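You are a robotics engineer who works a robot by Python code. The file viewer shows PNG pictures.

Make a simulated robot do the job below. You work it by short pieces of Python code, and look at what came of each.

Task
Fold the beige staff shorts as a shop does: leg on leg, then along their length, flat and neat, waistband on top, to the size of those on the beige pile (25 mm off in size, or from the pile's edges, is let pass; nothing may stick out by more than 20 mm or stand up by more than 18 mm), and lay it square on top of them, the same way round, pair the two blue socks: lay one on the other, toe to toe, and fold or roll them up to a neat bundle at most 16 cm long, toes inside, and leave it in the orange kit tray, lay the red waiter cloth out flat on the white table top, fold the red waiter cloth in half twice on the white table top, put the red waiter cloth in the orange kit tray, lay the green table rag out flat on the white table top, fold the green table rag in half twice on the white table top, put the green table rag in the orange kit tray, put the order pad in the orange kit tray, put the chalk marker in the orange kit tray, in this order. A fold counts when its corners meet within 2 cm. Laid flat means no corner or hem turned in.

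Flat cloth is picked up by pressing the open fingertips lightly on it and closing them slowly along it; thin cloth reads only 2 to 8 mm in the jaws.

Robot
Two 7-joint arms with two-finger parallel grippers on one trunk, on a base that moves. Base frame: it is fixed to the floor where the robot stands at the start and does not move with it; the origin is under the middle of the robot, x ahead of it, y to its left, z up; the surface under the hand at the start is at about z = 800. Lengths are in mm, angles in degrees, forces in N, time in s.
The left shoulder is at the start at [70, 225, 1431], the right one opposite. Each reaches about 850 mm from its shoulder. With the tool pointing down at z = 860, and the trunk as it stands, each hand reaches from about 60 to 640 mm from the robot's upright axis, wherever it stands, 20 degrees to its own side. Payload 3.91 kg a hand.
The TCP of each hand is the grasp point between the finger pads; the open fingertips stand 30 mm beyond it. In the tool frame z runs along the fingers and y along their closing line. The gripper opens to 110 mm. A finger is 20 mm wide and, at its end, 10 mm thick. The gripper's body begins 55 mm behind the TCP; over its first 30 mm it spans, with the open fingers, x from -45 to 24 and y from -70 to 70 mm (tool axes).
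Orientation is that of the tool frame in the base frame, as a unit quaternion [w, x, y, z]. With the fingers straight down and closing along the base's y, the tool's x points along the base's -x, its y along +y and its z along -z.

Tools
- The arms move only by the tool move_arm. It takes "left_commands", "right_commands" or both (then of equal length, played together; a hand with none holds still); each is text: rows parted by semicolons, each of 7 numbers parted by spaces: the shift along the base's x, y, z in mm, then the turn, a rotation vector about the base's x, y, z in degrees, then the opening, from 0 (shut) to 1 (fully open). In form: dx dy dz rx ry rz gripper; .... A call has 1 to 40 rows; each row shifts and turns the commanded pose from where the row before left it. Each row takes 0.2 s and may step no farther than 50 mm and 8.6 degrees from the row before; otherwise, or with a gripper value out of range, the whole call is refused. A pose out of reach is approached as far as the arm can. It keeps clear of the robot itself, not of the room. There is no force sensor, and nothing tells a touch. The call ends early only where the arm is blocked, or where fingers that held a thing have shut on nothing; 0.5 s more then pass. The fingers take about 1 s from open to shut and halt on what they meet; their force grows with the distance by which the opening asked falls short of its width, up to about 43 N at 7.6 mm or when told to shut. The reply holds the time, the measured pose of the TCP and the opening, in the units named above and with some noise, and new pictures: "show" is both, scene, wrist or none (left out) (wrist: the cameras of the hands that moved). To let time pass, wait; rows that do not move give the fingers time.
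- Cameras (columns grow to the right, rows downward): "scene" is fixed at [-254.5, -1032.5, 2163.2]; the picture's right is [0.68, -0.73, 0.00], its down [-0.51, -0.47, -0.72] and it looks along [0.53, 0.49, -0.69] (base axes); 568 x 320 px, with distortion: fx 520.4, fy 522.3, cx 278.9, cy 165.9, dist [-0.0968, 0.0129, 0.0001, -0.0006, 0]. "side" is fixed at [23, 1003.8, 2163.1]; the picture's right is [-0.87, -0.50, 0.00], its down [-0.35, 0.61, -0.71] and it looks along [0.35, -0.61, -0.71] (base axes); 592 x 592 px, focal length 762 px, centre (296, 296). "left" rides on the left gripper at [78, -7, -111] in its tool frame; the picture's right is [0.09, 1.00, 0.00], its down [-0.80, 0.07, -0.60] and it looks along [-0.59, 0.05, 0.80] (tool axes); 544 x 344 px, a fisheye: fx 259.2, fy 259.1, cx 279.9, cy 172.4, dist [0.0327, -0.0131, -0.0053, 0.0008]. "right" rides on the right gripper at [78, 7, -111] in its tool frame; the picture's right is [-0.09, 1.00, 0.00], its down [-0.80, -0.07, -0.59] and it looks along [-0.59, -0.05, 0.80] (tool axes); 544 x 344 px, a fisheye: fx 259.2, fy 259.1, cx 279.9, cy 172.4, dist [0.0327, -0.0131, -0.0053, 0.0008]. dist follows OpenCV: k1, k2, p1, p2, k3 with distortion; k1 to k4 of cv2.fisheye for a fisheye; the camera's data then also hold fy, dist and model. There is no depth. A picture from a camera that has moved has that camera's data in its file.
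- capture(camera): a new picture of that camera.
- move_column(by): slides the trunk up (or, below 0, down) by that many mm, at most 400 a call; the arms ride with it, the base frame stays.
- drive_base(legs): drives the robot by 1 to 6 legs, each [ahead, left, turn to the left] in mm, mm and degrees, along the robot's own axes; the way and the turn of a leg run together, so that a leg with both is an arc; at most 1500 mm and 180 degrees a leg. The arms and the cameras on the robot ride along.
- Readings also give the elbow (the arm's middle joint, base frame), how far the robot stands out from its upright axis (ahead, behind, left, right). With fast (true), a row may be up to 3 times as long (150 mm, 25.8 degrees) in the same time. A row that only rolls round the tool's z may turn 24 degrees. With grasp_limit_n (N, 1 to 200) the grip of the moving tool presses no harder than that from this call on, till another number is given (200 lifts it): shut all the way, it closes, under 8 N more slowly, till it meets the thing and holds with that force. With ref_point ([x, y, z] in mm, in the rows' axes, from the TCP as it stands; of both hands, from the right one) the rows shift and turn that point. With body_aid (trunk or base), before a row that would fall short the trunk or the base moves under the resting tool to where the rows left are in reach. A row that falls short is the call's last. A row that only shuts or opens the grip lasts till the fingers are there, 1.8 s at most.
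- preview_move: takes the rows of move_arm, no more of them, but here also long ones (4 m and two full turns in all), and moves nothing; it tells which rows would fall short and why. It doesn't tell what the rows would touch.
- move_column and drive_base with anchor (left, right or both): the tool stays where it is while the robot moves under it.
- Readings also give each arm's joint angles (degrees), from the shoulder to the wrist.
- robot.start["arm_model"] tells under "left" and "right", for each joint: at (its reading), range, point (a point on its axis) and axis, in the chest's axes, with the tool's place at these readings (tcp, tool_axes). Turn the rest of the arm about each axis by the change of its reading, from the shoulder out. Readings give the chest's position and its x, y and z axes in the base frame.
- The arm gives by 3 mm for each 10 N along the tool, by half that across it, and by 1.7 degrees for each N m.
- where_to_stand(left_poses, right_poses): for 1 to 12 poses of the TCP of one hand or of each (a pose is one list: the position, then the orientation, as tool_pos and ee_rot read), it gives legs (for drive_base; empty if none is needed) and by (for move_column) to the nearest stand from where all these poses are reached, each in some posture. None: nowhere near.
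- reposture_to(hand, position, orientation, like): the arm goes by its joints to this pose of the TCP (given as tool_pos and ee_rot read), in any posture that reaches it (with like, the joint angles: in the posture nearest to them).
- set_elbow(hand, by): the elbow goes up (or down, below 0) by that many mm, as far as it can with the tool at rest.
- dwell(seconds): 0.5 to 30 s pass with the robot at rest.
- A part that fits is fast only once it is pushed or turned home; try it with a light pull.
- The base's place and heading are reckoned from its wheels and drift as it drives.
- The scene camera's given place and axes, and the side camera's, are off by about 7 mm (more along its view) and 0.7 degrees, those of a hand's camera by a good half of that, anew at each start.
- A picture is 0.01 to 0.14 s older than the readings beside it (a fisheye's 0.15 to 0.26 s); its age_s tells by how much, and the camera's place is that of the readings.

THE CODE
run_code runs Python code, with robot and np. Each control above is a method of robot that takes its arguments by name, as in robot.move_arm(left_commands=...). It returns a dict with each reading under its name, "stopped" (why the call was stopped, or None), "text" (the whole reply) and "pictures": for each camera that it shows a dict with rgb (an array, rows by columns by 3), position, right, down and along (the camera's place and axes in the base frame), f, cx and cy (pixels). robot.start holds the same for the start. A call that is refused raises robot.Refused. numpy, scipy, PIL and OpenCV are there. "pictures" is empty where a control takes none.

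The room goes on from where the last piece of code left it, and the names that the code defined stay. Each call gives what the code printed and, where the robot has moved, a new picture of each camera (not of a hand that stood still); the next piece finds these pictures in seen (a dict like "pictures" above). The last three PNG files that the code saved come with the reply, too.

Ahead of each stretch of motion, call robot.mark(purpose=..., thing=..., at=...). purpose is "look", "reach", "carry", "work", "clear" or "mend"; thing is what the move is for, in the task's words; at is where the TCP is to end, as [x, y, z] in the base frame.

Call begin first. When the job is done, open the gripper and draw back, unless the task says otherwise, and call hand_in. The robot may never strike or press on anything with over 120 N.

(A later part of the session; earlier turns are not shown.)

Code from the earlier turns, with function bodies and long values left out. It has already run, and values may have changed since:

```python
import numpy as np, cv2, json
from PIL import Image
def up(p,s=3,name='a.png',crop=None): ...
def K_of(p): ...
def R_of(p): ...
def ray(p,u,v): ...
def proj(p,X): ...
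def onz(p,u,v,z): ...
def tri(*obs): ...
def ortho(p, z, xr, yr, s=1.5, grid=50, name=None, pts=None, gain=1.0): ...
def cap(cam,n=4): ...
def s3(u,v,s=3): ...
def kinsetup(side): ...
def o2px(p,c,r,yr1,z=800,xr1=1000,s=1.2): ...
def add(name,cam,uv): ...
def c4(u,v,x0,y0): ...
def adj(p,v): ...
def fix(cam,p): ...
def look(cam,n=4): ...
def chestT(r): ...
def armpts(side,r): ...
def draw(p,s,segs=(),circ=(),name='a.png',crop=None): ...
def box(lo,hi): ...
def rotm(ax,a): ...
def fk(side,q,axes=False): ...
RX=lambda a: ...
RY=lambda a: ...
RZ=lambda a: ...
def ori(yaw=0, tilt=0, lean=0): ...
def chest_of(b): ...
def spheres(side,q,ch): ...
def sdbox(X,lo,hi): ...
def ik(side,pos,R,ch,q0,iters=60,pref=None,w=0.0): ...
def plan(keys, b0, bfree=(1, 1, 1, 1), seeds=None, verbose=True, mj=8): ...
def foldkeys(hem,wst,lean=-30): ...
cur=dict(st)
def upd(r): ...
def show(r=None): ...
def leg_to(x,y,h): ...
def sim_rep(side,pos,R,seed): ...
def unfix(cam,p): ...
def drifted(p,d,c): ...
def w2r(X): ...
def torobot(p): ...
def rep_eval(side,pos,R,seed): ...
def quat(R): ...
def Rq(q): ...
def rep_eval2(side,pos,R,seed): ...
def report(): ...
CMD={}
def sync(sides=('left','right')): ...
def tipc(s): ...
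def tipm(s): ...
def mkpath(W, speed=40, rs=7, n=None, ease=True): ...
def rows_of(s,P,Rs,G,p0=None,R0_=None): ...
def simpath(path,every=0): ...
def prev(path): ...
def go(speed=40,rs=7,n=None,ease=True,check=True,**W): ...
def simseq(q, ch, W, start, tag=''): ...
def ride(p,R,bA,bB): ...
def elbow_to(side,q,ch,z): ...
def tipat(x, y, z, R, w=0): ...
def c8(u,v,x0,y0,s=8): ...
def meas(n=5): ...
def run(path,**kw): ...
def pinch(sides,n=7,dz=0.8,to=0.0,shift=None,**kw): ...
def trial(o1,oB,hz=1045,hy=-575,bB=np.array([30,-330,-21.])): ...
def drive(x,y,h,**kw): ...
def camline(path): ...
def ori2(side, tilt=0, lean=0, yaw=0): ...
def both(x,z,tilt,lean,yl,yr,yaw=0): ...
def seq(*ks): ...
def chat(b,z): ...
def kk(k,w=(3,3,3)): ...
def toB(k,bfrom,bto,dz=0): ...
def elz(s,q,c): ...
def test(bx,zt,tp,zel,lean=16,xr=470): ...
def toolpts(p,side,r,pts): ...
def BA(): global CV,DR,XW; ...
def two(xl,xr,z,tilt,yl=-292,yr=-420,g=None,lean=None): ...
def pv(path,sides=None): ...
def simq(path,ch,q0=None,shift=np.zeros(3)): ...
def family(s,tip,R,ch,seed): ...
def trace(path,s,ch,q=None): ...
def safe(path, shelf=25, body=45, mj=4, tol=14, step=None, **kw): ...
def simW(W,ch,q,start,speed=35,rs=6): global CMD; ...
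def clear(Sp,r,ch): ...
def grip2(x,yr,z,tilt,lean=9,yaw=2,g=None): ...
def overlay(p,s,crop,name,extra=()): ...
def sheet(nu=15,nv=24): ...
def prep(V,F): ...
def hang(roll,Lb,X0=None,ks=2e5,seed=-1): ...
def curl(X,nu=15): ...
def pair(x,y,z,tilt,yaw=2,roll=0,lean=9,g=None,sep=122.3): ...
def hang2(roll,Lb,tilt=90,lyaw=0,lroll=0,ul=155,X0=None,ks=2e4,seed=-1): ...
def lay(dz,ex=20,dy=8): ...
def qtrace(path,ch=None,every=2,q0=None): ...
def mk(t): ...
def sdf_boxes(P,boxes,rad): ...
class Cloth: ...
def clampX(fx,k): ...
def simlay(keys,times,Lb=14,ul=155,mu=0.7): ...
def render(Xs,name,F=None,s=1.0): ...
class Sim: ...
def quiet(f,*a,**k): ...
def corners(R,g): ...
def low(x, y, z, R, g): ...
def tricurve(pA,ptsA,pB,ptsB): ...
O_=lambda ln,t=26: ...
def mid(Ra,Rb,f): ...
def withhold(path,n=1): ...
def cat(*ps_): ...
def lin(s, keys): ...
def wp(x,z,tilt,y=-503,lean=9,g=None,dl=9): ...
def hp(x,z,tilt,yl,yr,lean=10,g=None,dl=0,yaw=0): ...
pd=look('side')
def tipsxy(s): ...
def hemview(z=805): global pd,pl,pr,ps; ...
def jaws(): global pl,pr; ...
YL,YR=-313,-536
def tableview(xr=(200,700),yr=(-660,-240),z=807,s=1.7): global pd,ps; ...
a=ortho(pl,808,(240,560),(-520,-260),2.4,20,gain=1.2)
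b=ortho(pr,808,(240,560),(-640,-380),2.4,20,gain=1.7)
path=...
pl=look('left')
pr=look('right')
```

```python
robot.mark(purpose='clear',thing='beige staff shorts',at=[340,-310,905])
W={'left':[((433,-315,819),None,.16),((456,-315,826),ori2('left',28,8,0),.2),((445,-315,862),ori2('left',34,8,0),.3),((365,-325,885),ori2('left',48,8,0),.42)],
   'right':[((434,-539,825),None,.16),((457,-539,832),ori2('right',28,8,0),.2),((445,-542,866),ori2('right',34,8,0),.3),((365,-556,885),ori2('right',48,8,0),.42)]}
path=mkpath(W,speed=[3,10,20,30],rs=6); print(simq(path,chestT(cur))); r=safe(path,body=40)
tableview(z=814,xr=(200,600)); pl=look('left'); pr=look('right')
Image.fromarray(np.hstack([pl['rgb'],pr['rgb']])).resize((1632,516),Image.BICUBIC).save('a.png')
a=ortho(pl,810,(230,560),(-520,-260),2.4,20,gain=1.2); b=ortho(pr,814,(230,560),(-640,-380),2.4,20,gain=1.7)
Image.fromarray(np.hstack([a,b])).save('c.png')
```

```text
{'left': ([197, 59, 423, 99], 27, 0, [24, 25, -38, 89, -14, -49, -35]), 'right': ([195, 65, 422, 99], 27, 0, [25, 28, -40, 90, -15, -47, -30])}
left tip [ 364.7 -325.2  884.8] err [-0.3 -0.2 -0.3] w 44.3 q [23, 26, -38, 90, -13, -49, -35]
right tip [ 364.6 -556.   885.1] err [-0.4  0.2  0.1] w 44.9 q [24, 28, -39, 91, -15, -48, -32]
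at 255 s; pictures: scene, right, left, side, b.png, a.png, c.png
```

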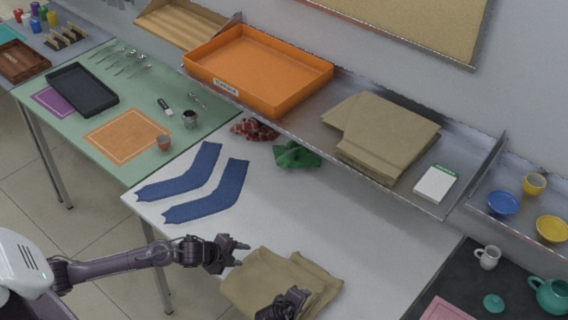

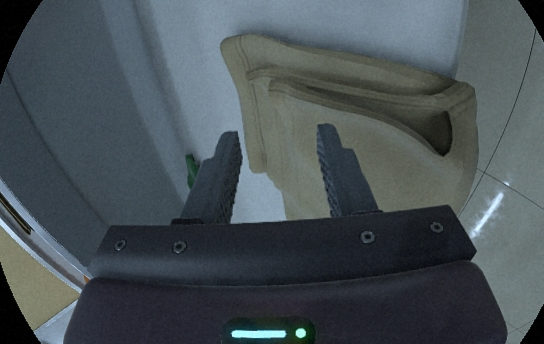

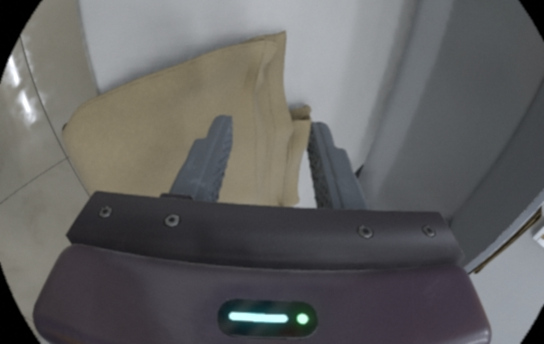

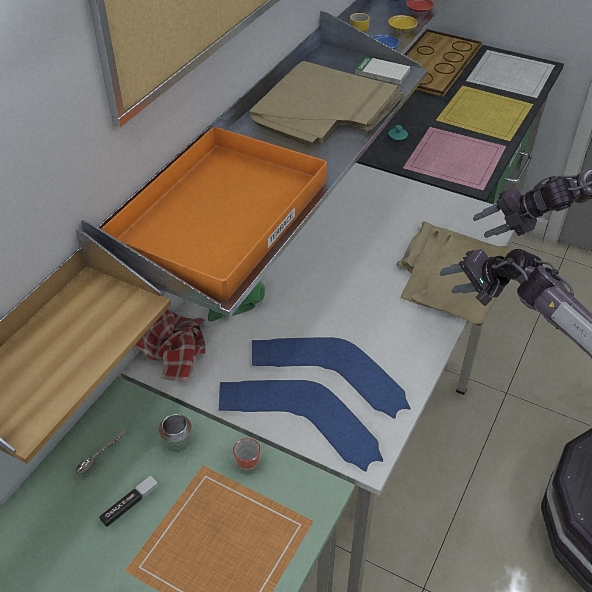

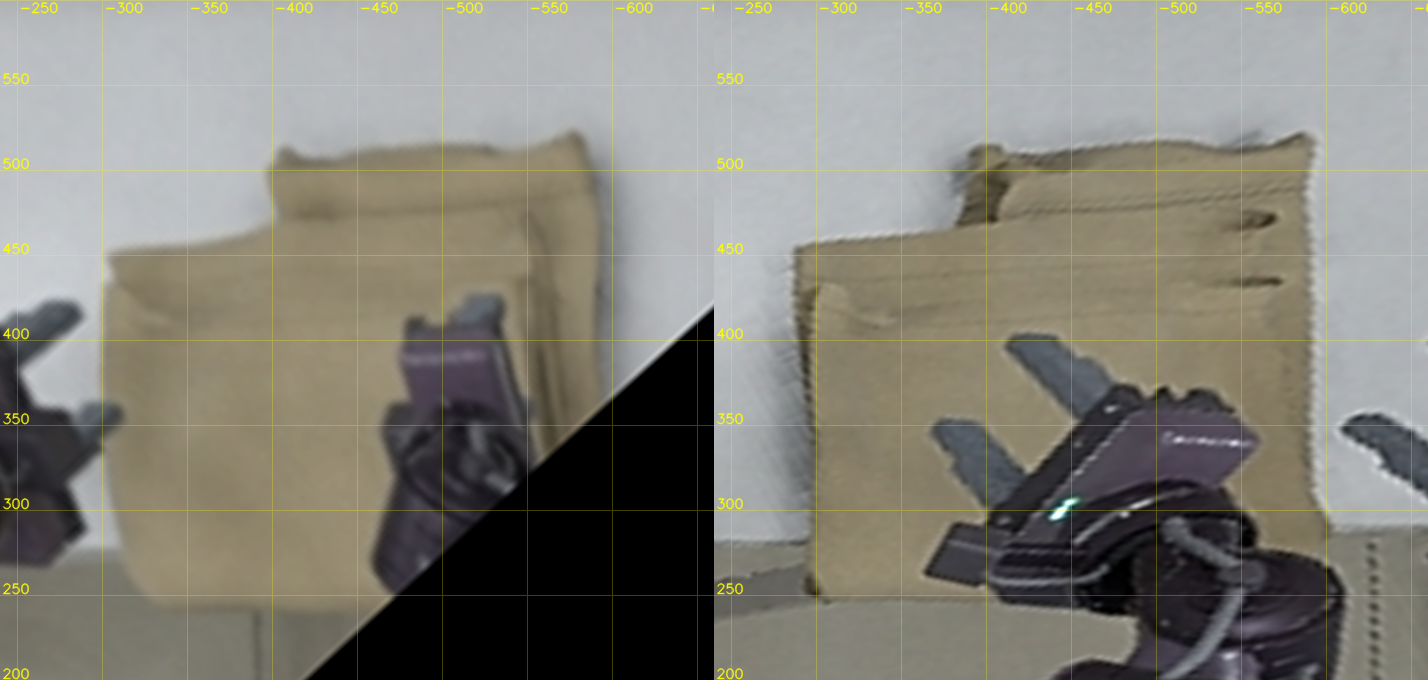

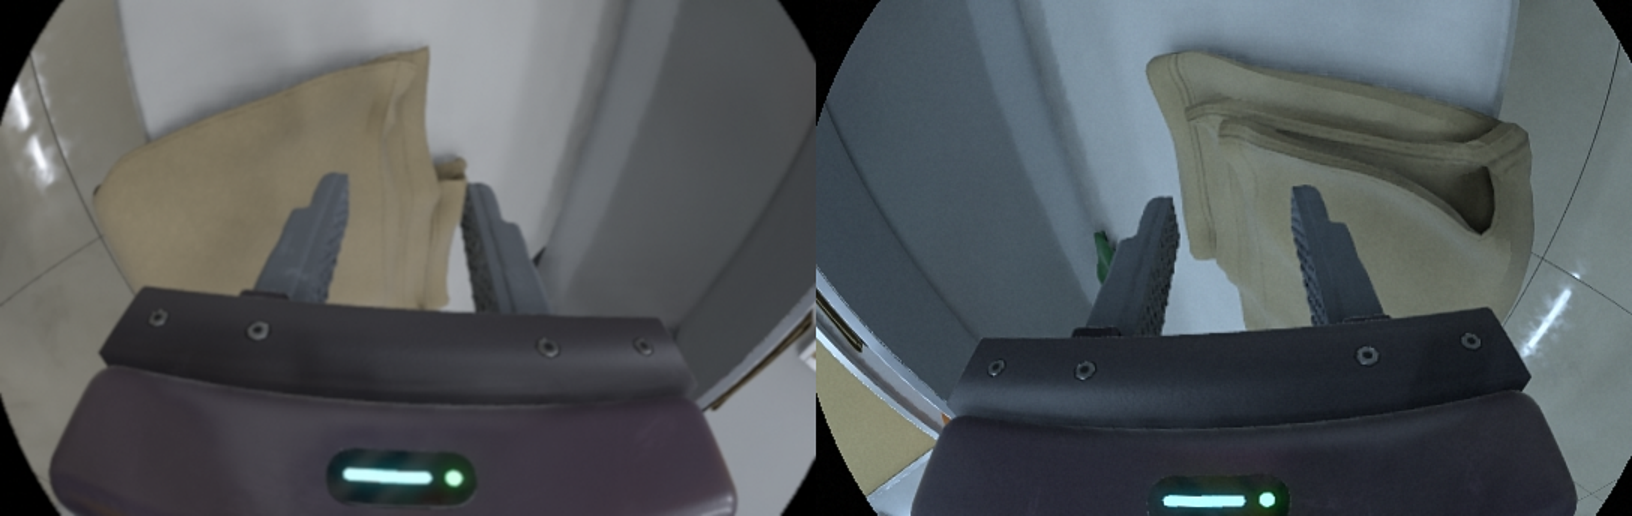

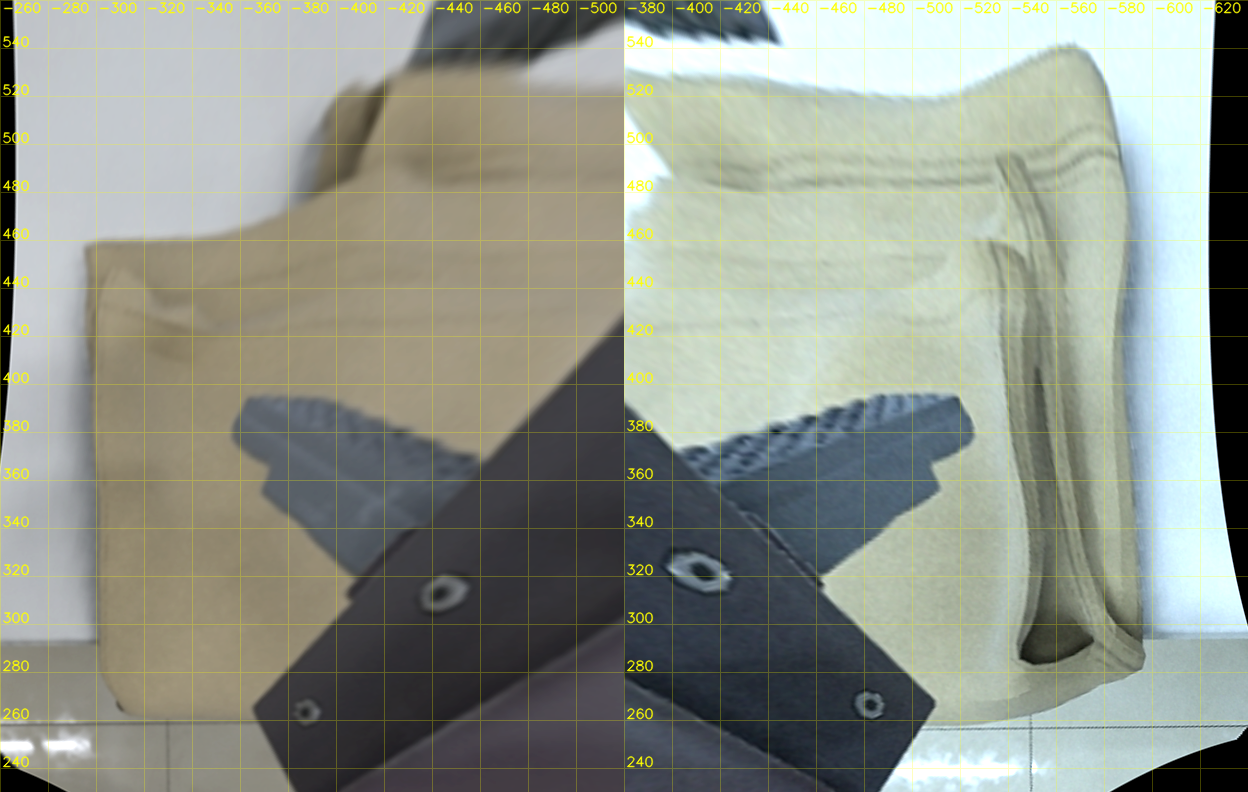

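```python
PA={'left':pl,'right':pr}
for t in (30,24):
    m=Sim()
    m.arms({'left':[((395,-315,875),mid(CMD['left'][1],ori(0,t,0),.5),.36),((422,-305,850),ori(0,t,0),.34)],'right':[((395,-550,875),mid(CMD['right'][1],ori(0,t,0),.5),.36),((425,-545,855),ori(0,t,0),.34)]})
    m.arms({'left':[((422,-305,812),ori(0,t,0),.34),((445,-315,820),ori(0,t,0),0)],'right':[((425,-545,820),ori(0,t,0),.34),((460,-535,830),ori(0,t,0),0)]})
```

```text
l [422, -305, 850] ([246, 92, 485, 61], 17, 0, [34, -6, -12, 59, 11, -63, 2]) elb [-41, -243, 1043] gap 67
 r [425, -545, 855] ([243, 91, 482, 63], 17, 0, [35, -5, -14, 58, 9, -64, 7]) elb [-34, -626, 1046] gap 67
 l [445, -315, 820] ([248, 67, 462, 60], 15, 0, [41, -8, -10, 42, 9, -54, 4]) elb [-14, -252, 1068] gap 49
 r [460, -535, 830] ([230, 75, 447, 62], 15, 0, [46, -8, -12, 36, 7, -53, 9]) elb [6, -611, 1087] gap 49
 l [422, -305, 850] ([235, 92, 480, 68], 16, 0, [39, -7, -10, 52, 10, -68, 2]) elb [-21, -247, 1060] gap 71
 r [425, -545, 855] ([231, 92, 477, 69], 16, 0, [39, -6, -12, 52, 8, -69, 6]) elb [-18, -622, 1060] gap 71
 l [445, -315, 820] ([225, 81, 457, 68], 14, 0, [47, -9, -8, 33, 8, -58, 4]) elb [6, -257, 1092] gap 52
 r [460, -535, 830] ([207, 89, 442, 69], 13, 0, [54, -9, -10, 24, 6, -55, 9]) elb [29, -606, 1122] gap 52
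at 255 s; pictures: none, as the robot has not moved
```

```python
t=30
W={'left':[((395,-315,875),mid(CMD['left'][1],ori(0,t,0),.5),.36),((420,-303,848),ori(0,t,0),.34)],'right':[((395,-550,875),mid(CMD['right'][1],ori(0,t,0),.5),.36),((425,-545,855),ori(0,t,0),.34)]}
robot.mark(purpose='reach',thing='beige staff shorts',at=[405,-303,840])
r=safe(mkpath(W,speed=25,rs=8.4),body=40)
pl=look('left',6); pr=look('right',6)
up(pl,6,'a.png',(180,30,380,200)); up(pr,6,'b.png',(170,30,370,200))
Image.fromarray(np.hstack([cv2.resize(PA['left']['rgb'][20:130,200:330],None,fx=6,fy=6,interpolation=cv2.INTER_CUBIC),cv2.resize(PA['right']['rgb'][30:140,220:350],None,fx=6,fy=6,interpolation=cv2.INTER_CUBIC)])).save('c.png')
```

```text
left tip [ 419.3 -303.   848. ] err [-0.7 -0.   0. ] w 38.4 q [32, -5, -12, 63, 10, -64, 2]
right tip [ 424.9 -544.6  854.3] err [-0.1  0.4 -0.7] w 38.0 q [34, -5, -15, 61, 10, -65, 6]
at 258 s; pictures: scene, right, left, side, a.png, b.png, c.png
```

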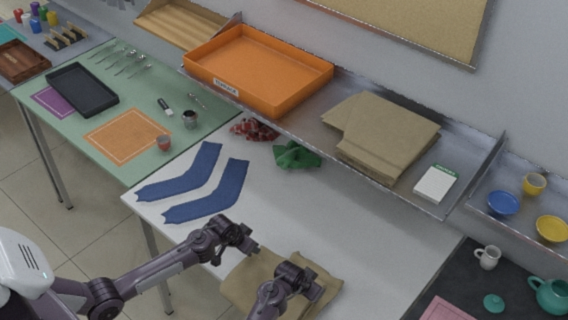

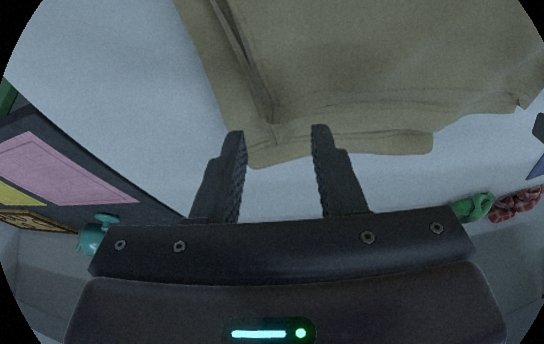

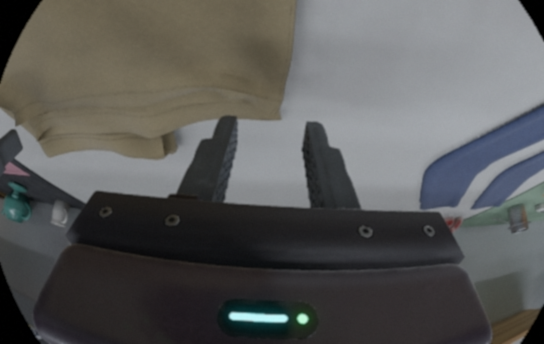

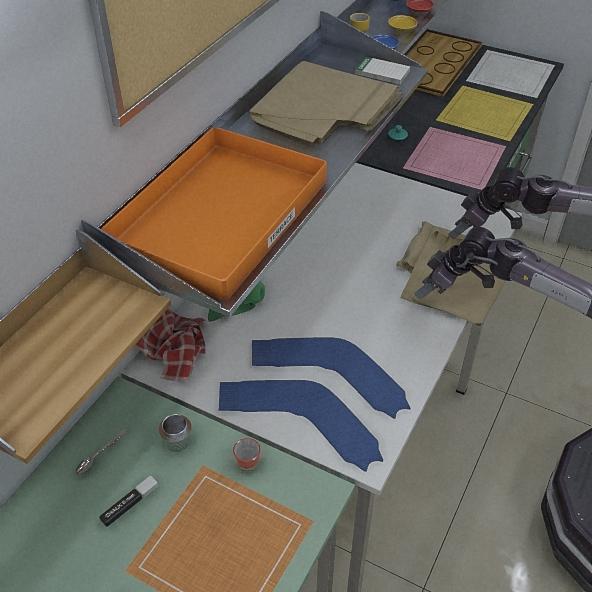

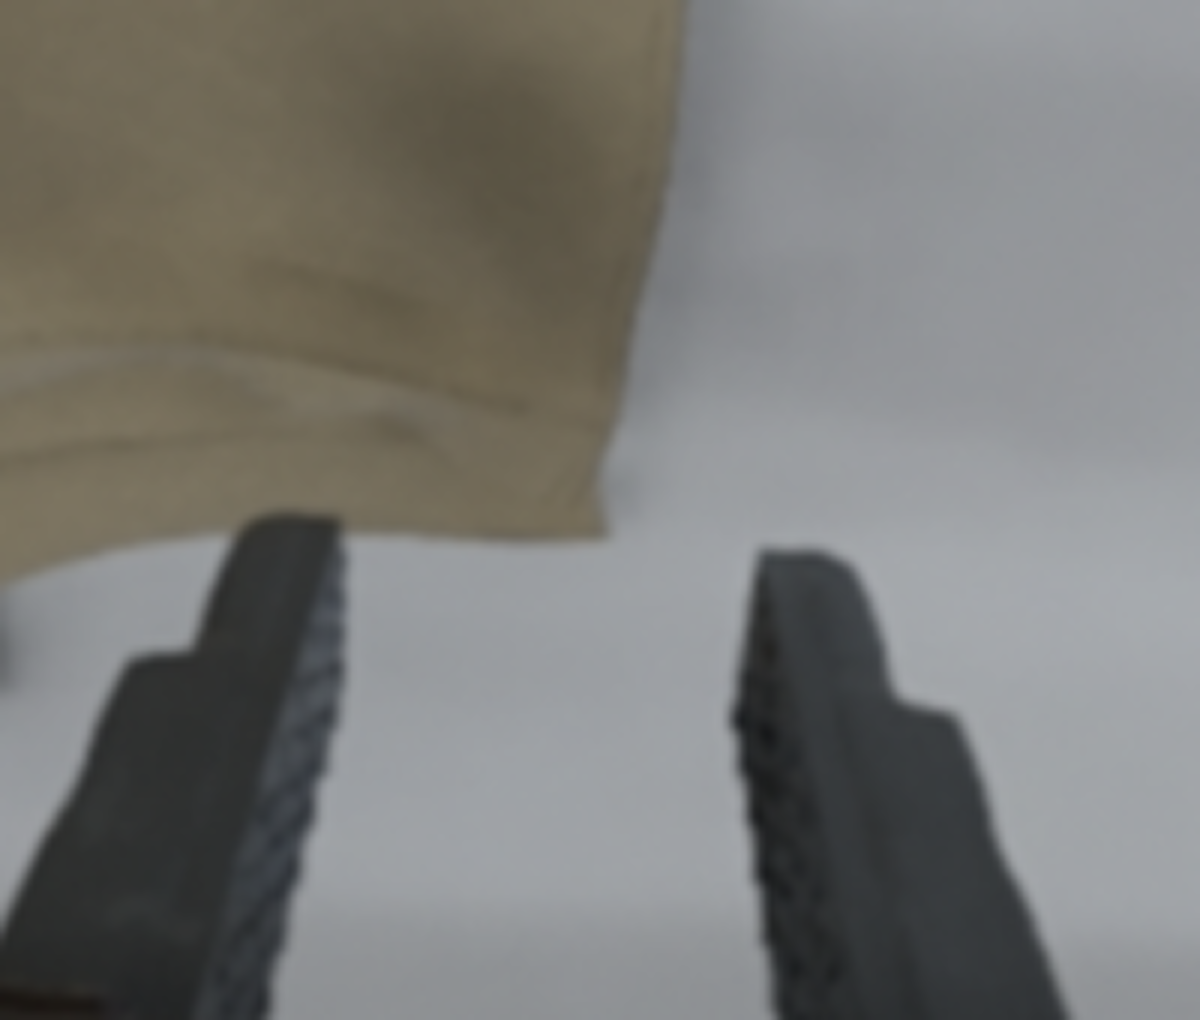

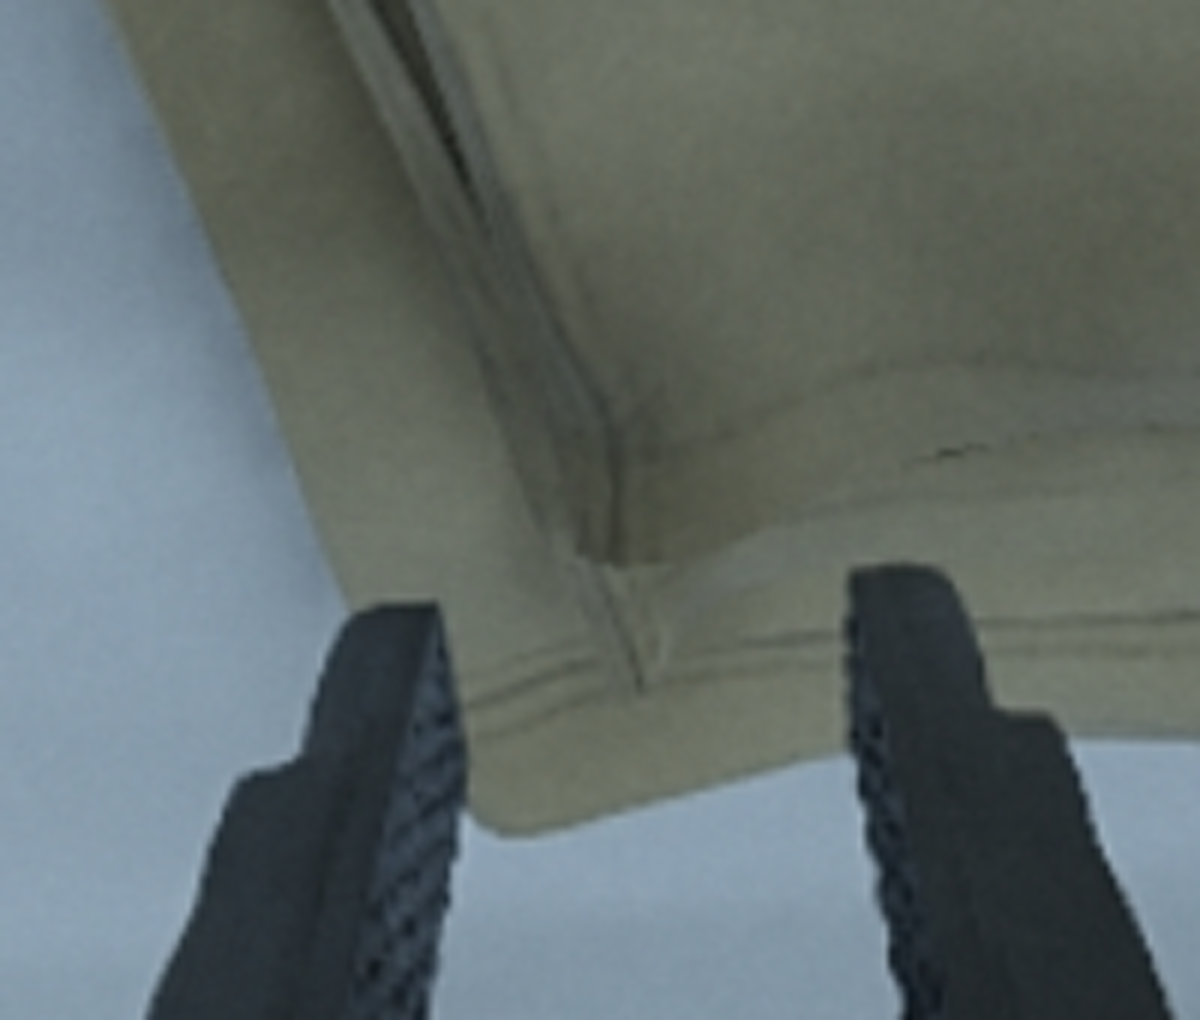

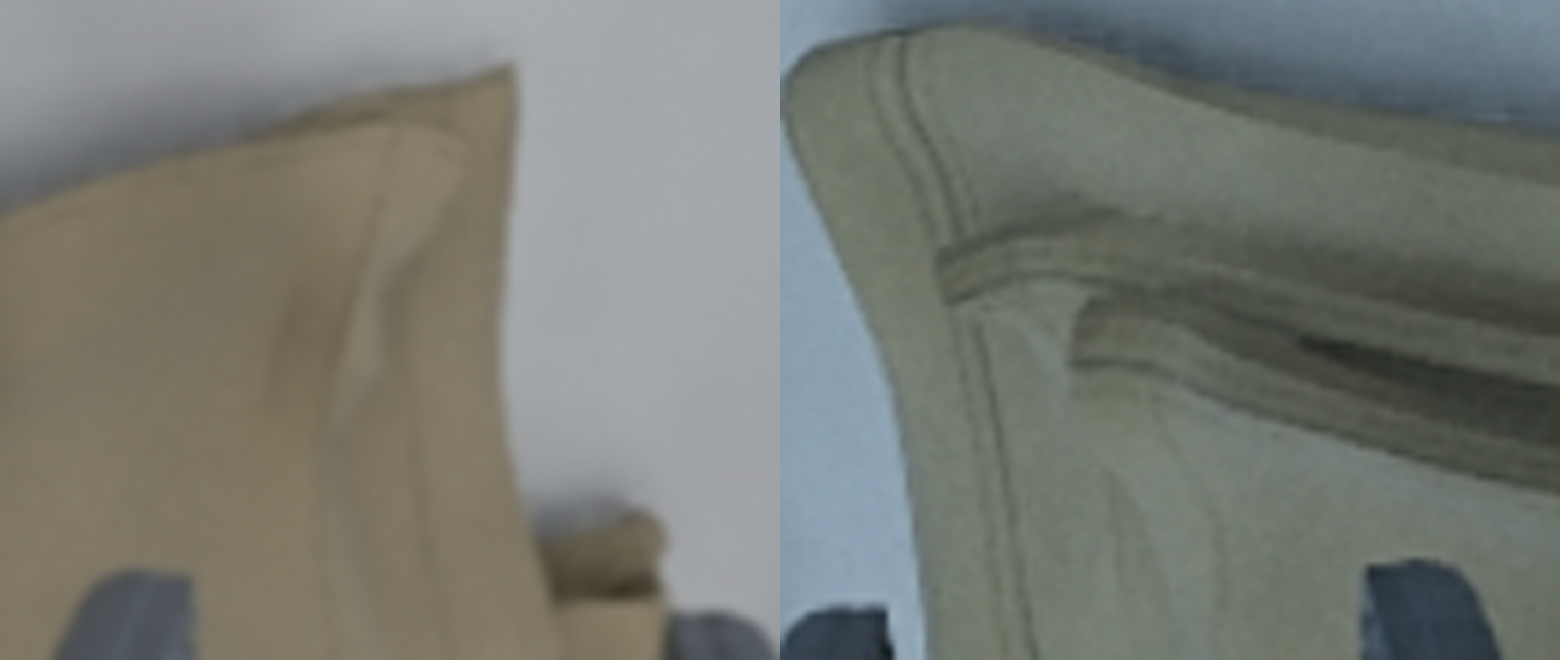

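```python
A_=lambda u,v:(PA['left'],200+u/6,20+v/6); B_=lambda u,v:(PA['right'],220+(u-780)/6,30+v/6)
a_=lambda u,v:(pl,180+u/6,30+v/6); b_=lambda u,v:(pr,170+u/6,30+v/6)
print('left U corner',tri(A_(514,65),a_(607,538)))
print('left L stitch end',tri(A_(392,125),a_(608,430)))
print('left L corner',tri(A_(463,150),a_(565,512)))
print('right U corner top',tri(B_(948,303),b_(641,690)))
print('right L corner top',tri(B_(1072,365),b_(615,567)))
print('right L corner bottom',tri(B_(1088,303),b_(575,552)))
print('right L stitch top',tri(B_(1150,368),b_(612,455)))
_=tricurve(pr,[(170+u/6,30+v/6) for u,v in ((560,335),(500,220),(440,70))],PA['right'],[(220+(u-780)/6,30+v/6) for u,v in ((1150,368),(1250,410),(1400,450),(1560,490))])
print('U edge'); _=tricurve(pr,[(170+u/6,30+v/6) for u,v in ((510,460),(460,310),(380,130))],PA['right'],[(220+(u-780)/6,30+v/6) for u,v in ((1000,232),(1130,222),(1300,268),(1560,335))])
print('left L edge'); _=tricurve(pl,[(180+u/6,30+v/6) for u,v in ((625,350),(655,230),(680,90))],PA['left'],[(200+u/6,20+v/6) for u,v in ((392,122),(300,130),(200,148),(100,178),(0,215))])
```

```text
left U corner (array([ 455.8, -294.9,  812.6]), [0.3, 0.3])
left L stitch end (array([ 421.6, -297.2,  821.9]), [0.9, 0.9])
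left L corner (array([ 430.5, -301. ,  826.9]), [0.8, 0.8])
right U corner top (array([ 466.6, -548.3,  832.3]), [0.8, 0.8])
right L corner top (array([ 432.2, -548.5,  836.1]), [1.2, 1.2])
right L corner bottom (array([ 438.3, -553.6,  828.3]), [2.1, 2.1])
right L stitch top (array([ 423.5, -547.6,  828.3]), [0.7, 0.7])
(array([ 401.6, -550.4,  831.7]), [0.0, 0.0])
(array([ 384.6, -553.4,  833.7]), [0.0, 0.0])
(array([ 368. , -555.5,  833.6]), [0.0, 0.0])
U edge
(array([ 442.2, -561.4,  813.6]), [0.1, 0.1])
(array([ 415. , -562.7,  814. ]), [0.0, 0.0])
(array([ 387.2, -565.4,  816.3]), [0.1, 0.1])
left L edge
(array([ 413.2, -296.5,  818.9]), [0.0, 0.0])
(array([ 395.6, -295.3,  819. ]), [0.0, 0.0])
(array([ 377.6, -295. ,  820. ]), [0.0, 0.0])
at 258 s; pictures: none, as the robot has not moved
```

```python
R_=ori(0,30,0)
robot.mark(purpose='work',thing='beige staff shorts',at=[398,-314,845])
pa=lin('left',[((413,-299,832),R_,.34,2),(low(413,-299,813.8,R_,.34)[0],R_,.34,2),(low(413,-314,813.8,R_,0)[0],R_,0,7),(None,None,0,2)])
pb=lin('right',[((413,-547,840),R_,.34,2),(low(413,-548,821.5,R_,.34)[0],R_,.34,2),(low(413,-533,821.5,R_,0)[0],R_,0,7),(None,None,0,2)])
r=safe({**pa,**pb},body=40); jaws()
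```

```text
left tip [ 412.7 -313.3  818.8] err [-0.3  0.5  0. ] w 1.9 q [30, -5, -13, 59, 11, -60, 3]
right tip [ 412.5 -533.   826.6] err [-0.5 -0.1  0.1] w 2.1 q [31, -6, -16, 59, 11, -62, 7]
at 261 s; pictures: scene, right, left, side, a.png
```

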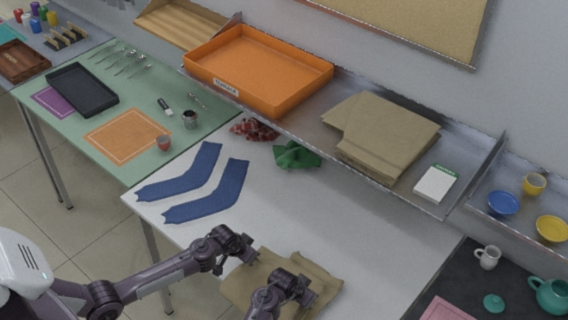

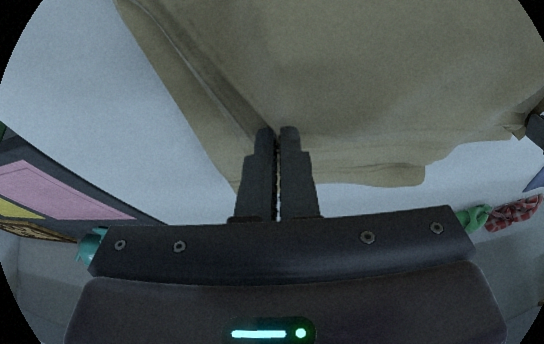

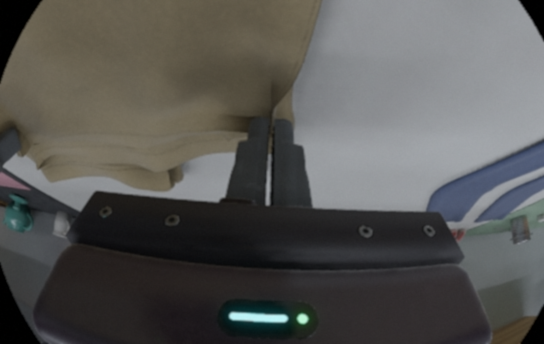

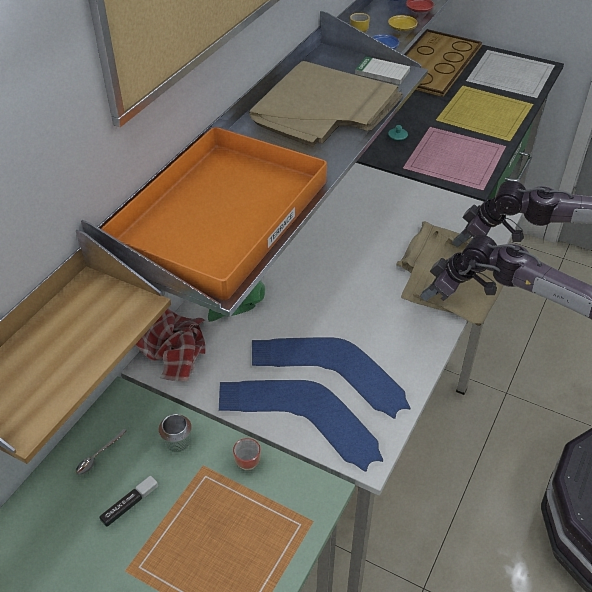

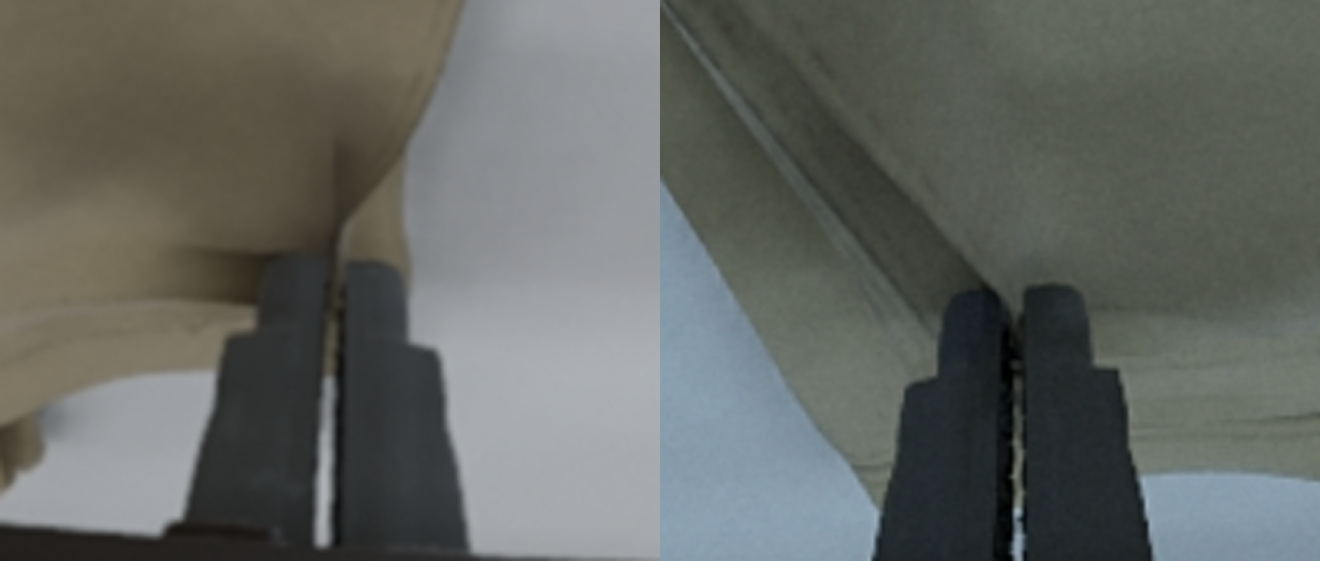

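```python
W={'left':[((414,-312,842),R_,0),((432,-310,842),R_,0),((436,-310,822),R_,0)],'right':[((415,-535,850),R_,0),((438,-538,850),R_,0),((443,-540,830),R_,0)]}
r=safe(mkpath(W,speed=13,rs=6),body=40); jaws(); tableview(z=816,xr=(200,600))
```

```text
left tip [ 436.1 -310.1  822. ] err [ 0.1 -0.2  0. ] w 1.9 q [36, -6, -11, 52, 10, -58, 3]
right tip [ 443.3 -539.5  829.8] err [ 0.3  0.4 -0.2] w 2.1 q [38, -7, -14, 49, 9, -58, 7]
at 263 s; pictures: scene, right, left, side, a.png, b.png
```

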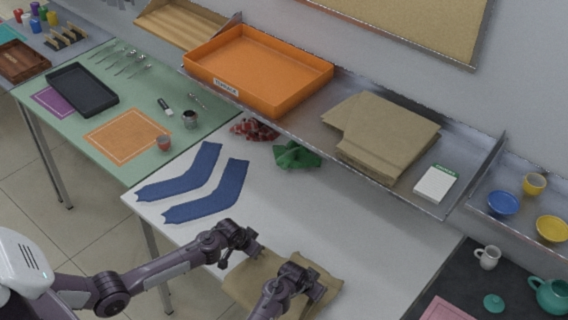

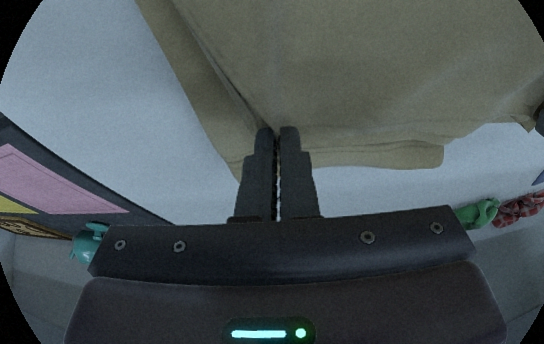

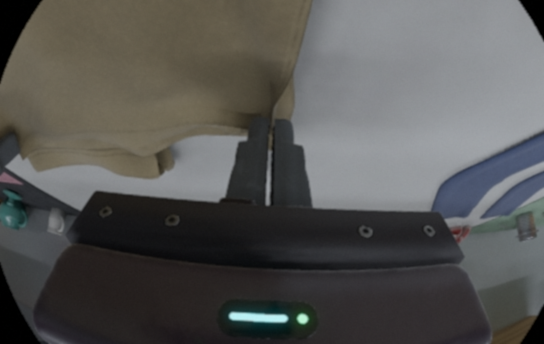

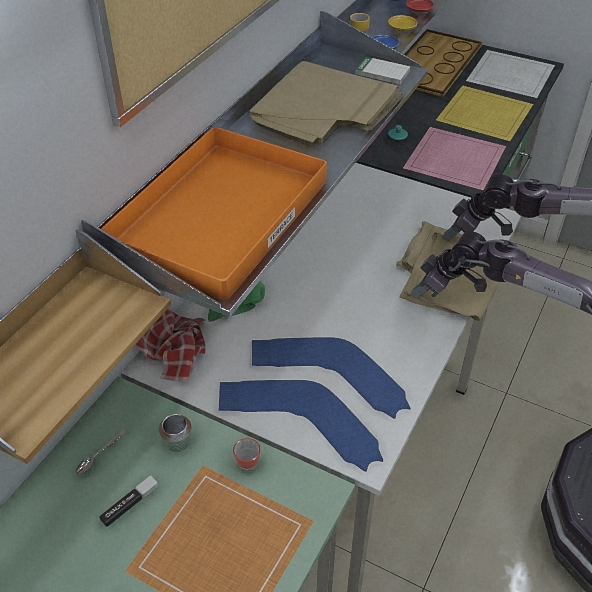

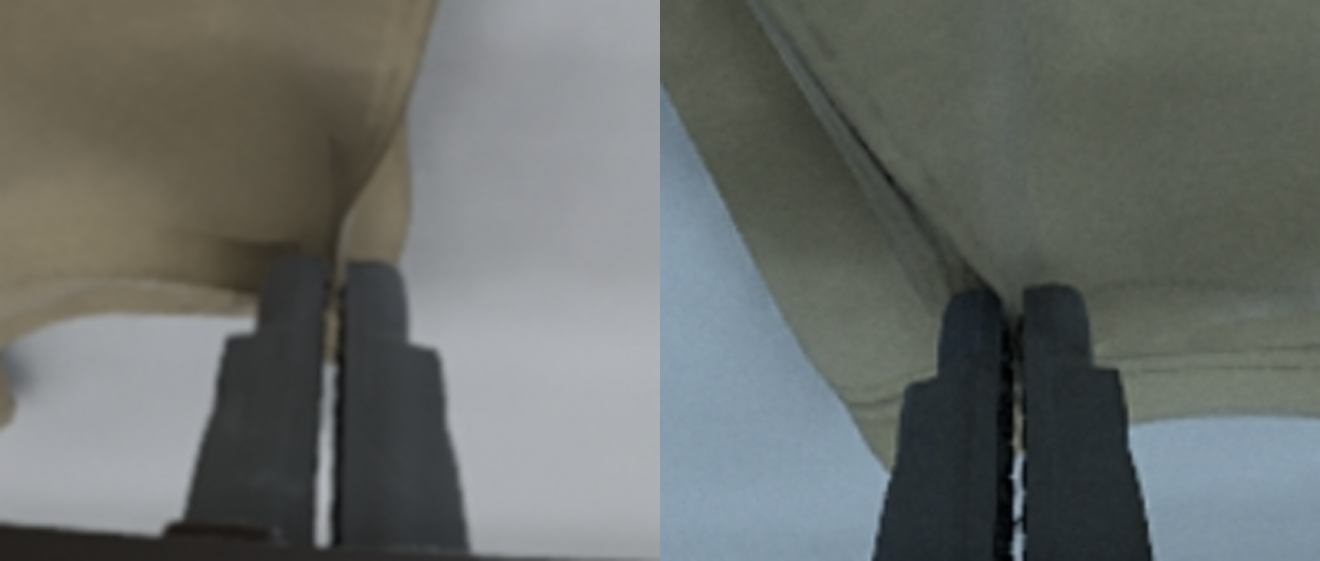

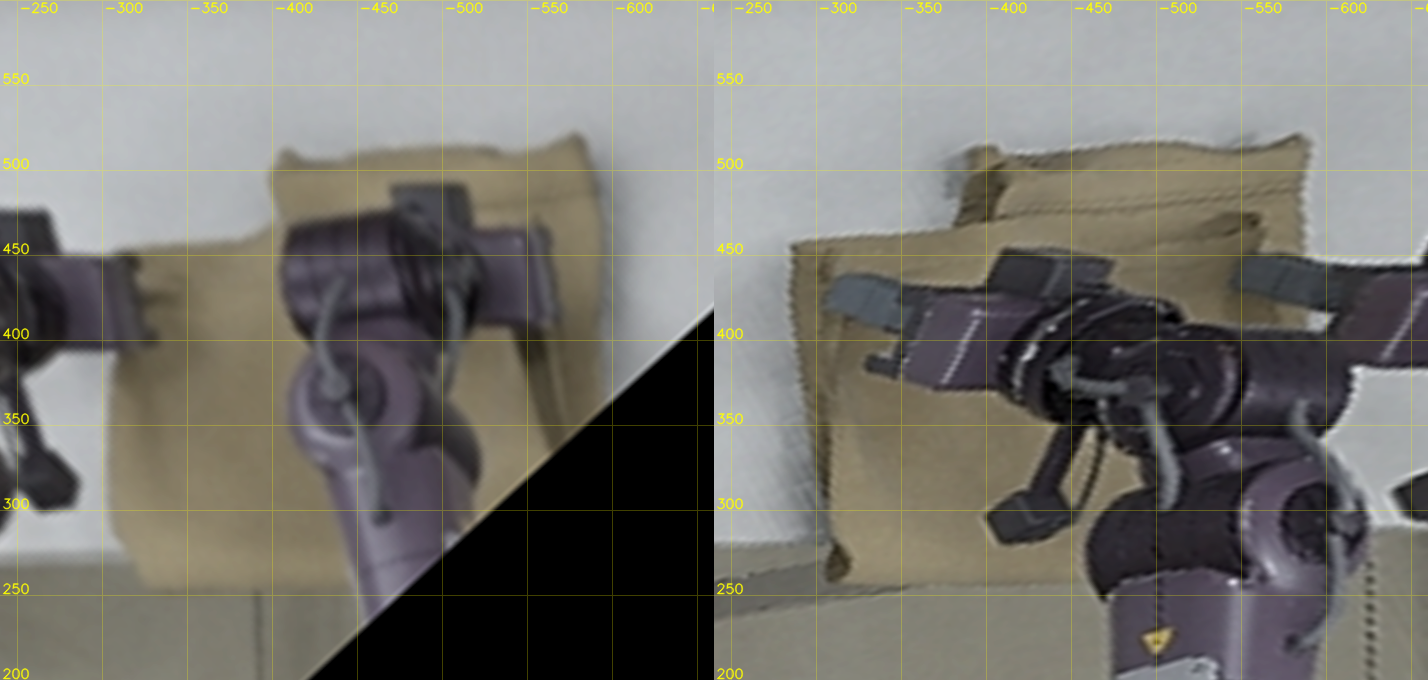

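```python
Gl=ori2('left',76,6,0); Gr=ori2('right',76,6,0)
W={'left':[((436,-302,823),R_,.15),((432,-294,840),R_,.22),((385,-305,875),mid(R_,Gl,.3),.35),((265,-330,872),mid(R_,Gl,.75),.5),((222,-340,822),Gl,.55)],
   'right':[((443,-548,831),R_,.15),((438,-556,848),R_,.22),((388,-552,880),mid(R_,Gr,.3),.35),((265,-548,876),mid(R_,Gr,.75),.5),((222,-545,822),Gr,.55)]}
path=mkpath(W,speed=[4,12,25,35,25],rs=8); print(len(path['left'][0]),simq(path,chestT(cur))); qtrace(path,every=4)
```

```text
18 {'left': ([248, 77, 471, 66], 16, 0, [24, 33, -94, 88, 64, -26, -46]), 'right': ([239, 85, 464, 67], 16, 0, [28, 35, -100, 89, 67, -29, -43])}
l 0 [436, -308, 822] [37, -6, -11, 50, 9, -57, 3] 0 [255, 77, 471, 66]
l 4 [427, -295, 849] [32, -3, -15, 61, 10, -61, 0] 0 [248, 97, 483, 66]
l 8 [369, -309, 875] [23, 15, -42, 84, 21, -59, -9] 0 [295, 95, 551, 99]
l 12 [281, -327, 873] [25, 31, -75, 97, 52, -49, -29] 0 [397, 99, 648, 99]
l 16 [226, -339, 829] [24, 33, -92, 90, 64, -28, -46] 0 [488, 99, 707, 99]
l 17 [222, -340, 822] [24, 33, -94, 88, 64, -26, -46] 0 [497, 99, 711, 99]
r 0 [443, -542, 830] [39, -7, -13, 47, 8, -58, 7] 0 [245, 85, 464, 67]
r 4 [432, -556, 857] [34, -3, -18, 59, 9, -62, 4] 0 [239, 99, 477, 67]
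r 8 [371, -551, 880] [25, 16, -45, 84, 21, -61, -4] 0 [290, 99, 549, 99]
r 12 [281, -549, 877] [30, 34, -81, 98, 52, -52, -24] 0 [395, 99, 648, 99]
r 16 [226, -545, 830] [29, 35, -99, 91, 66, -31, -42] 0 [487, 99, 707, 99]
r 17 [222, -545, 822] [28, 35, -100, 89, 67, -29, -43] 0 [497, 99, 711, 99]
at 263 s; pictures: none, as the robot has not moved
```

```python
W={'left':[((436,-302,823),R_,.15),((432,-294,840),R_,.22),((385,-305,880),mid(R_,Gl,.3),.35),((255,-330,884),mid(R_,Gl,.75),.5),((222,-338,856),mid(R_,Gl,.92),.55),((220,-340,816),Gl,.55)],
   'right':[((443,-548,831),R_,.15),((438,-556,848),R_,.22),((388,-552,884),mid(R_,Gr,.3),.35),((255,-548,886),mid(R_,Gr,.75),.5),((222,-546,857),mid(R_,Gr,.92),.55),((220,-545,816),Gr,.55)]}
robot.mark(purpose='reach',thing='beige staff shorts',at=[255,-338,818])
path=mkpath(W,speed=[4,12,25,35,25,22],rs=8); r=safe(path)
tableview(z=816,xr=(200,600)); pl=look('left'); pr=look('right')
Image.fromarray(np.hstack([pl['rgb'][0:260,100:460],pr['rgb'][0:260,100:460]])).resize((1620,585),Image.BICUBIC).save('a.png')
up(pd,7,'c.png',(385,205,530,345))
```

```text
left tip [ 219.  -340.   815.8] err [-1.1  0.1 -0.2] w 60.9 q [21, 33, -91, 88, 64, -24, -48]
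right tip [ 219.4 -545.7  816.3] err [-0.7 -0.6  0.3] w 60.1 q [27, 34, -99, 88, 68, -28, -43]
at 267 s; pictures: scene, right, left, side, b.png, a.png, c.png
```

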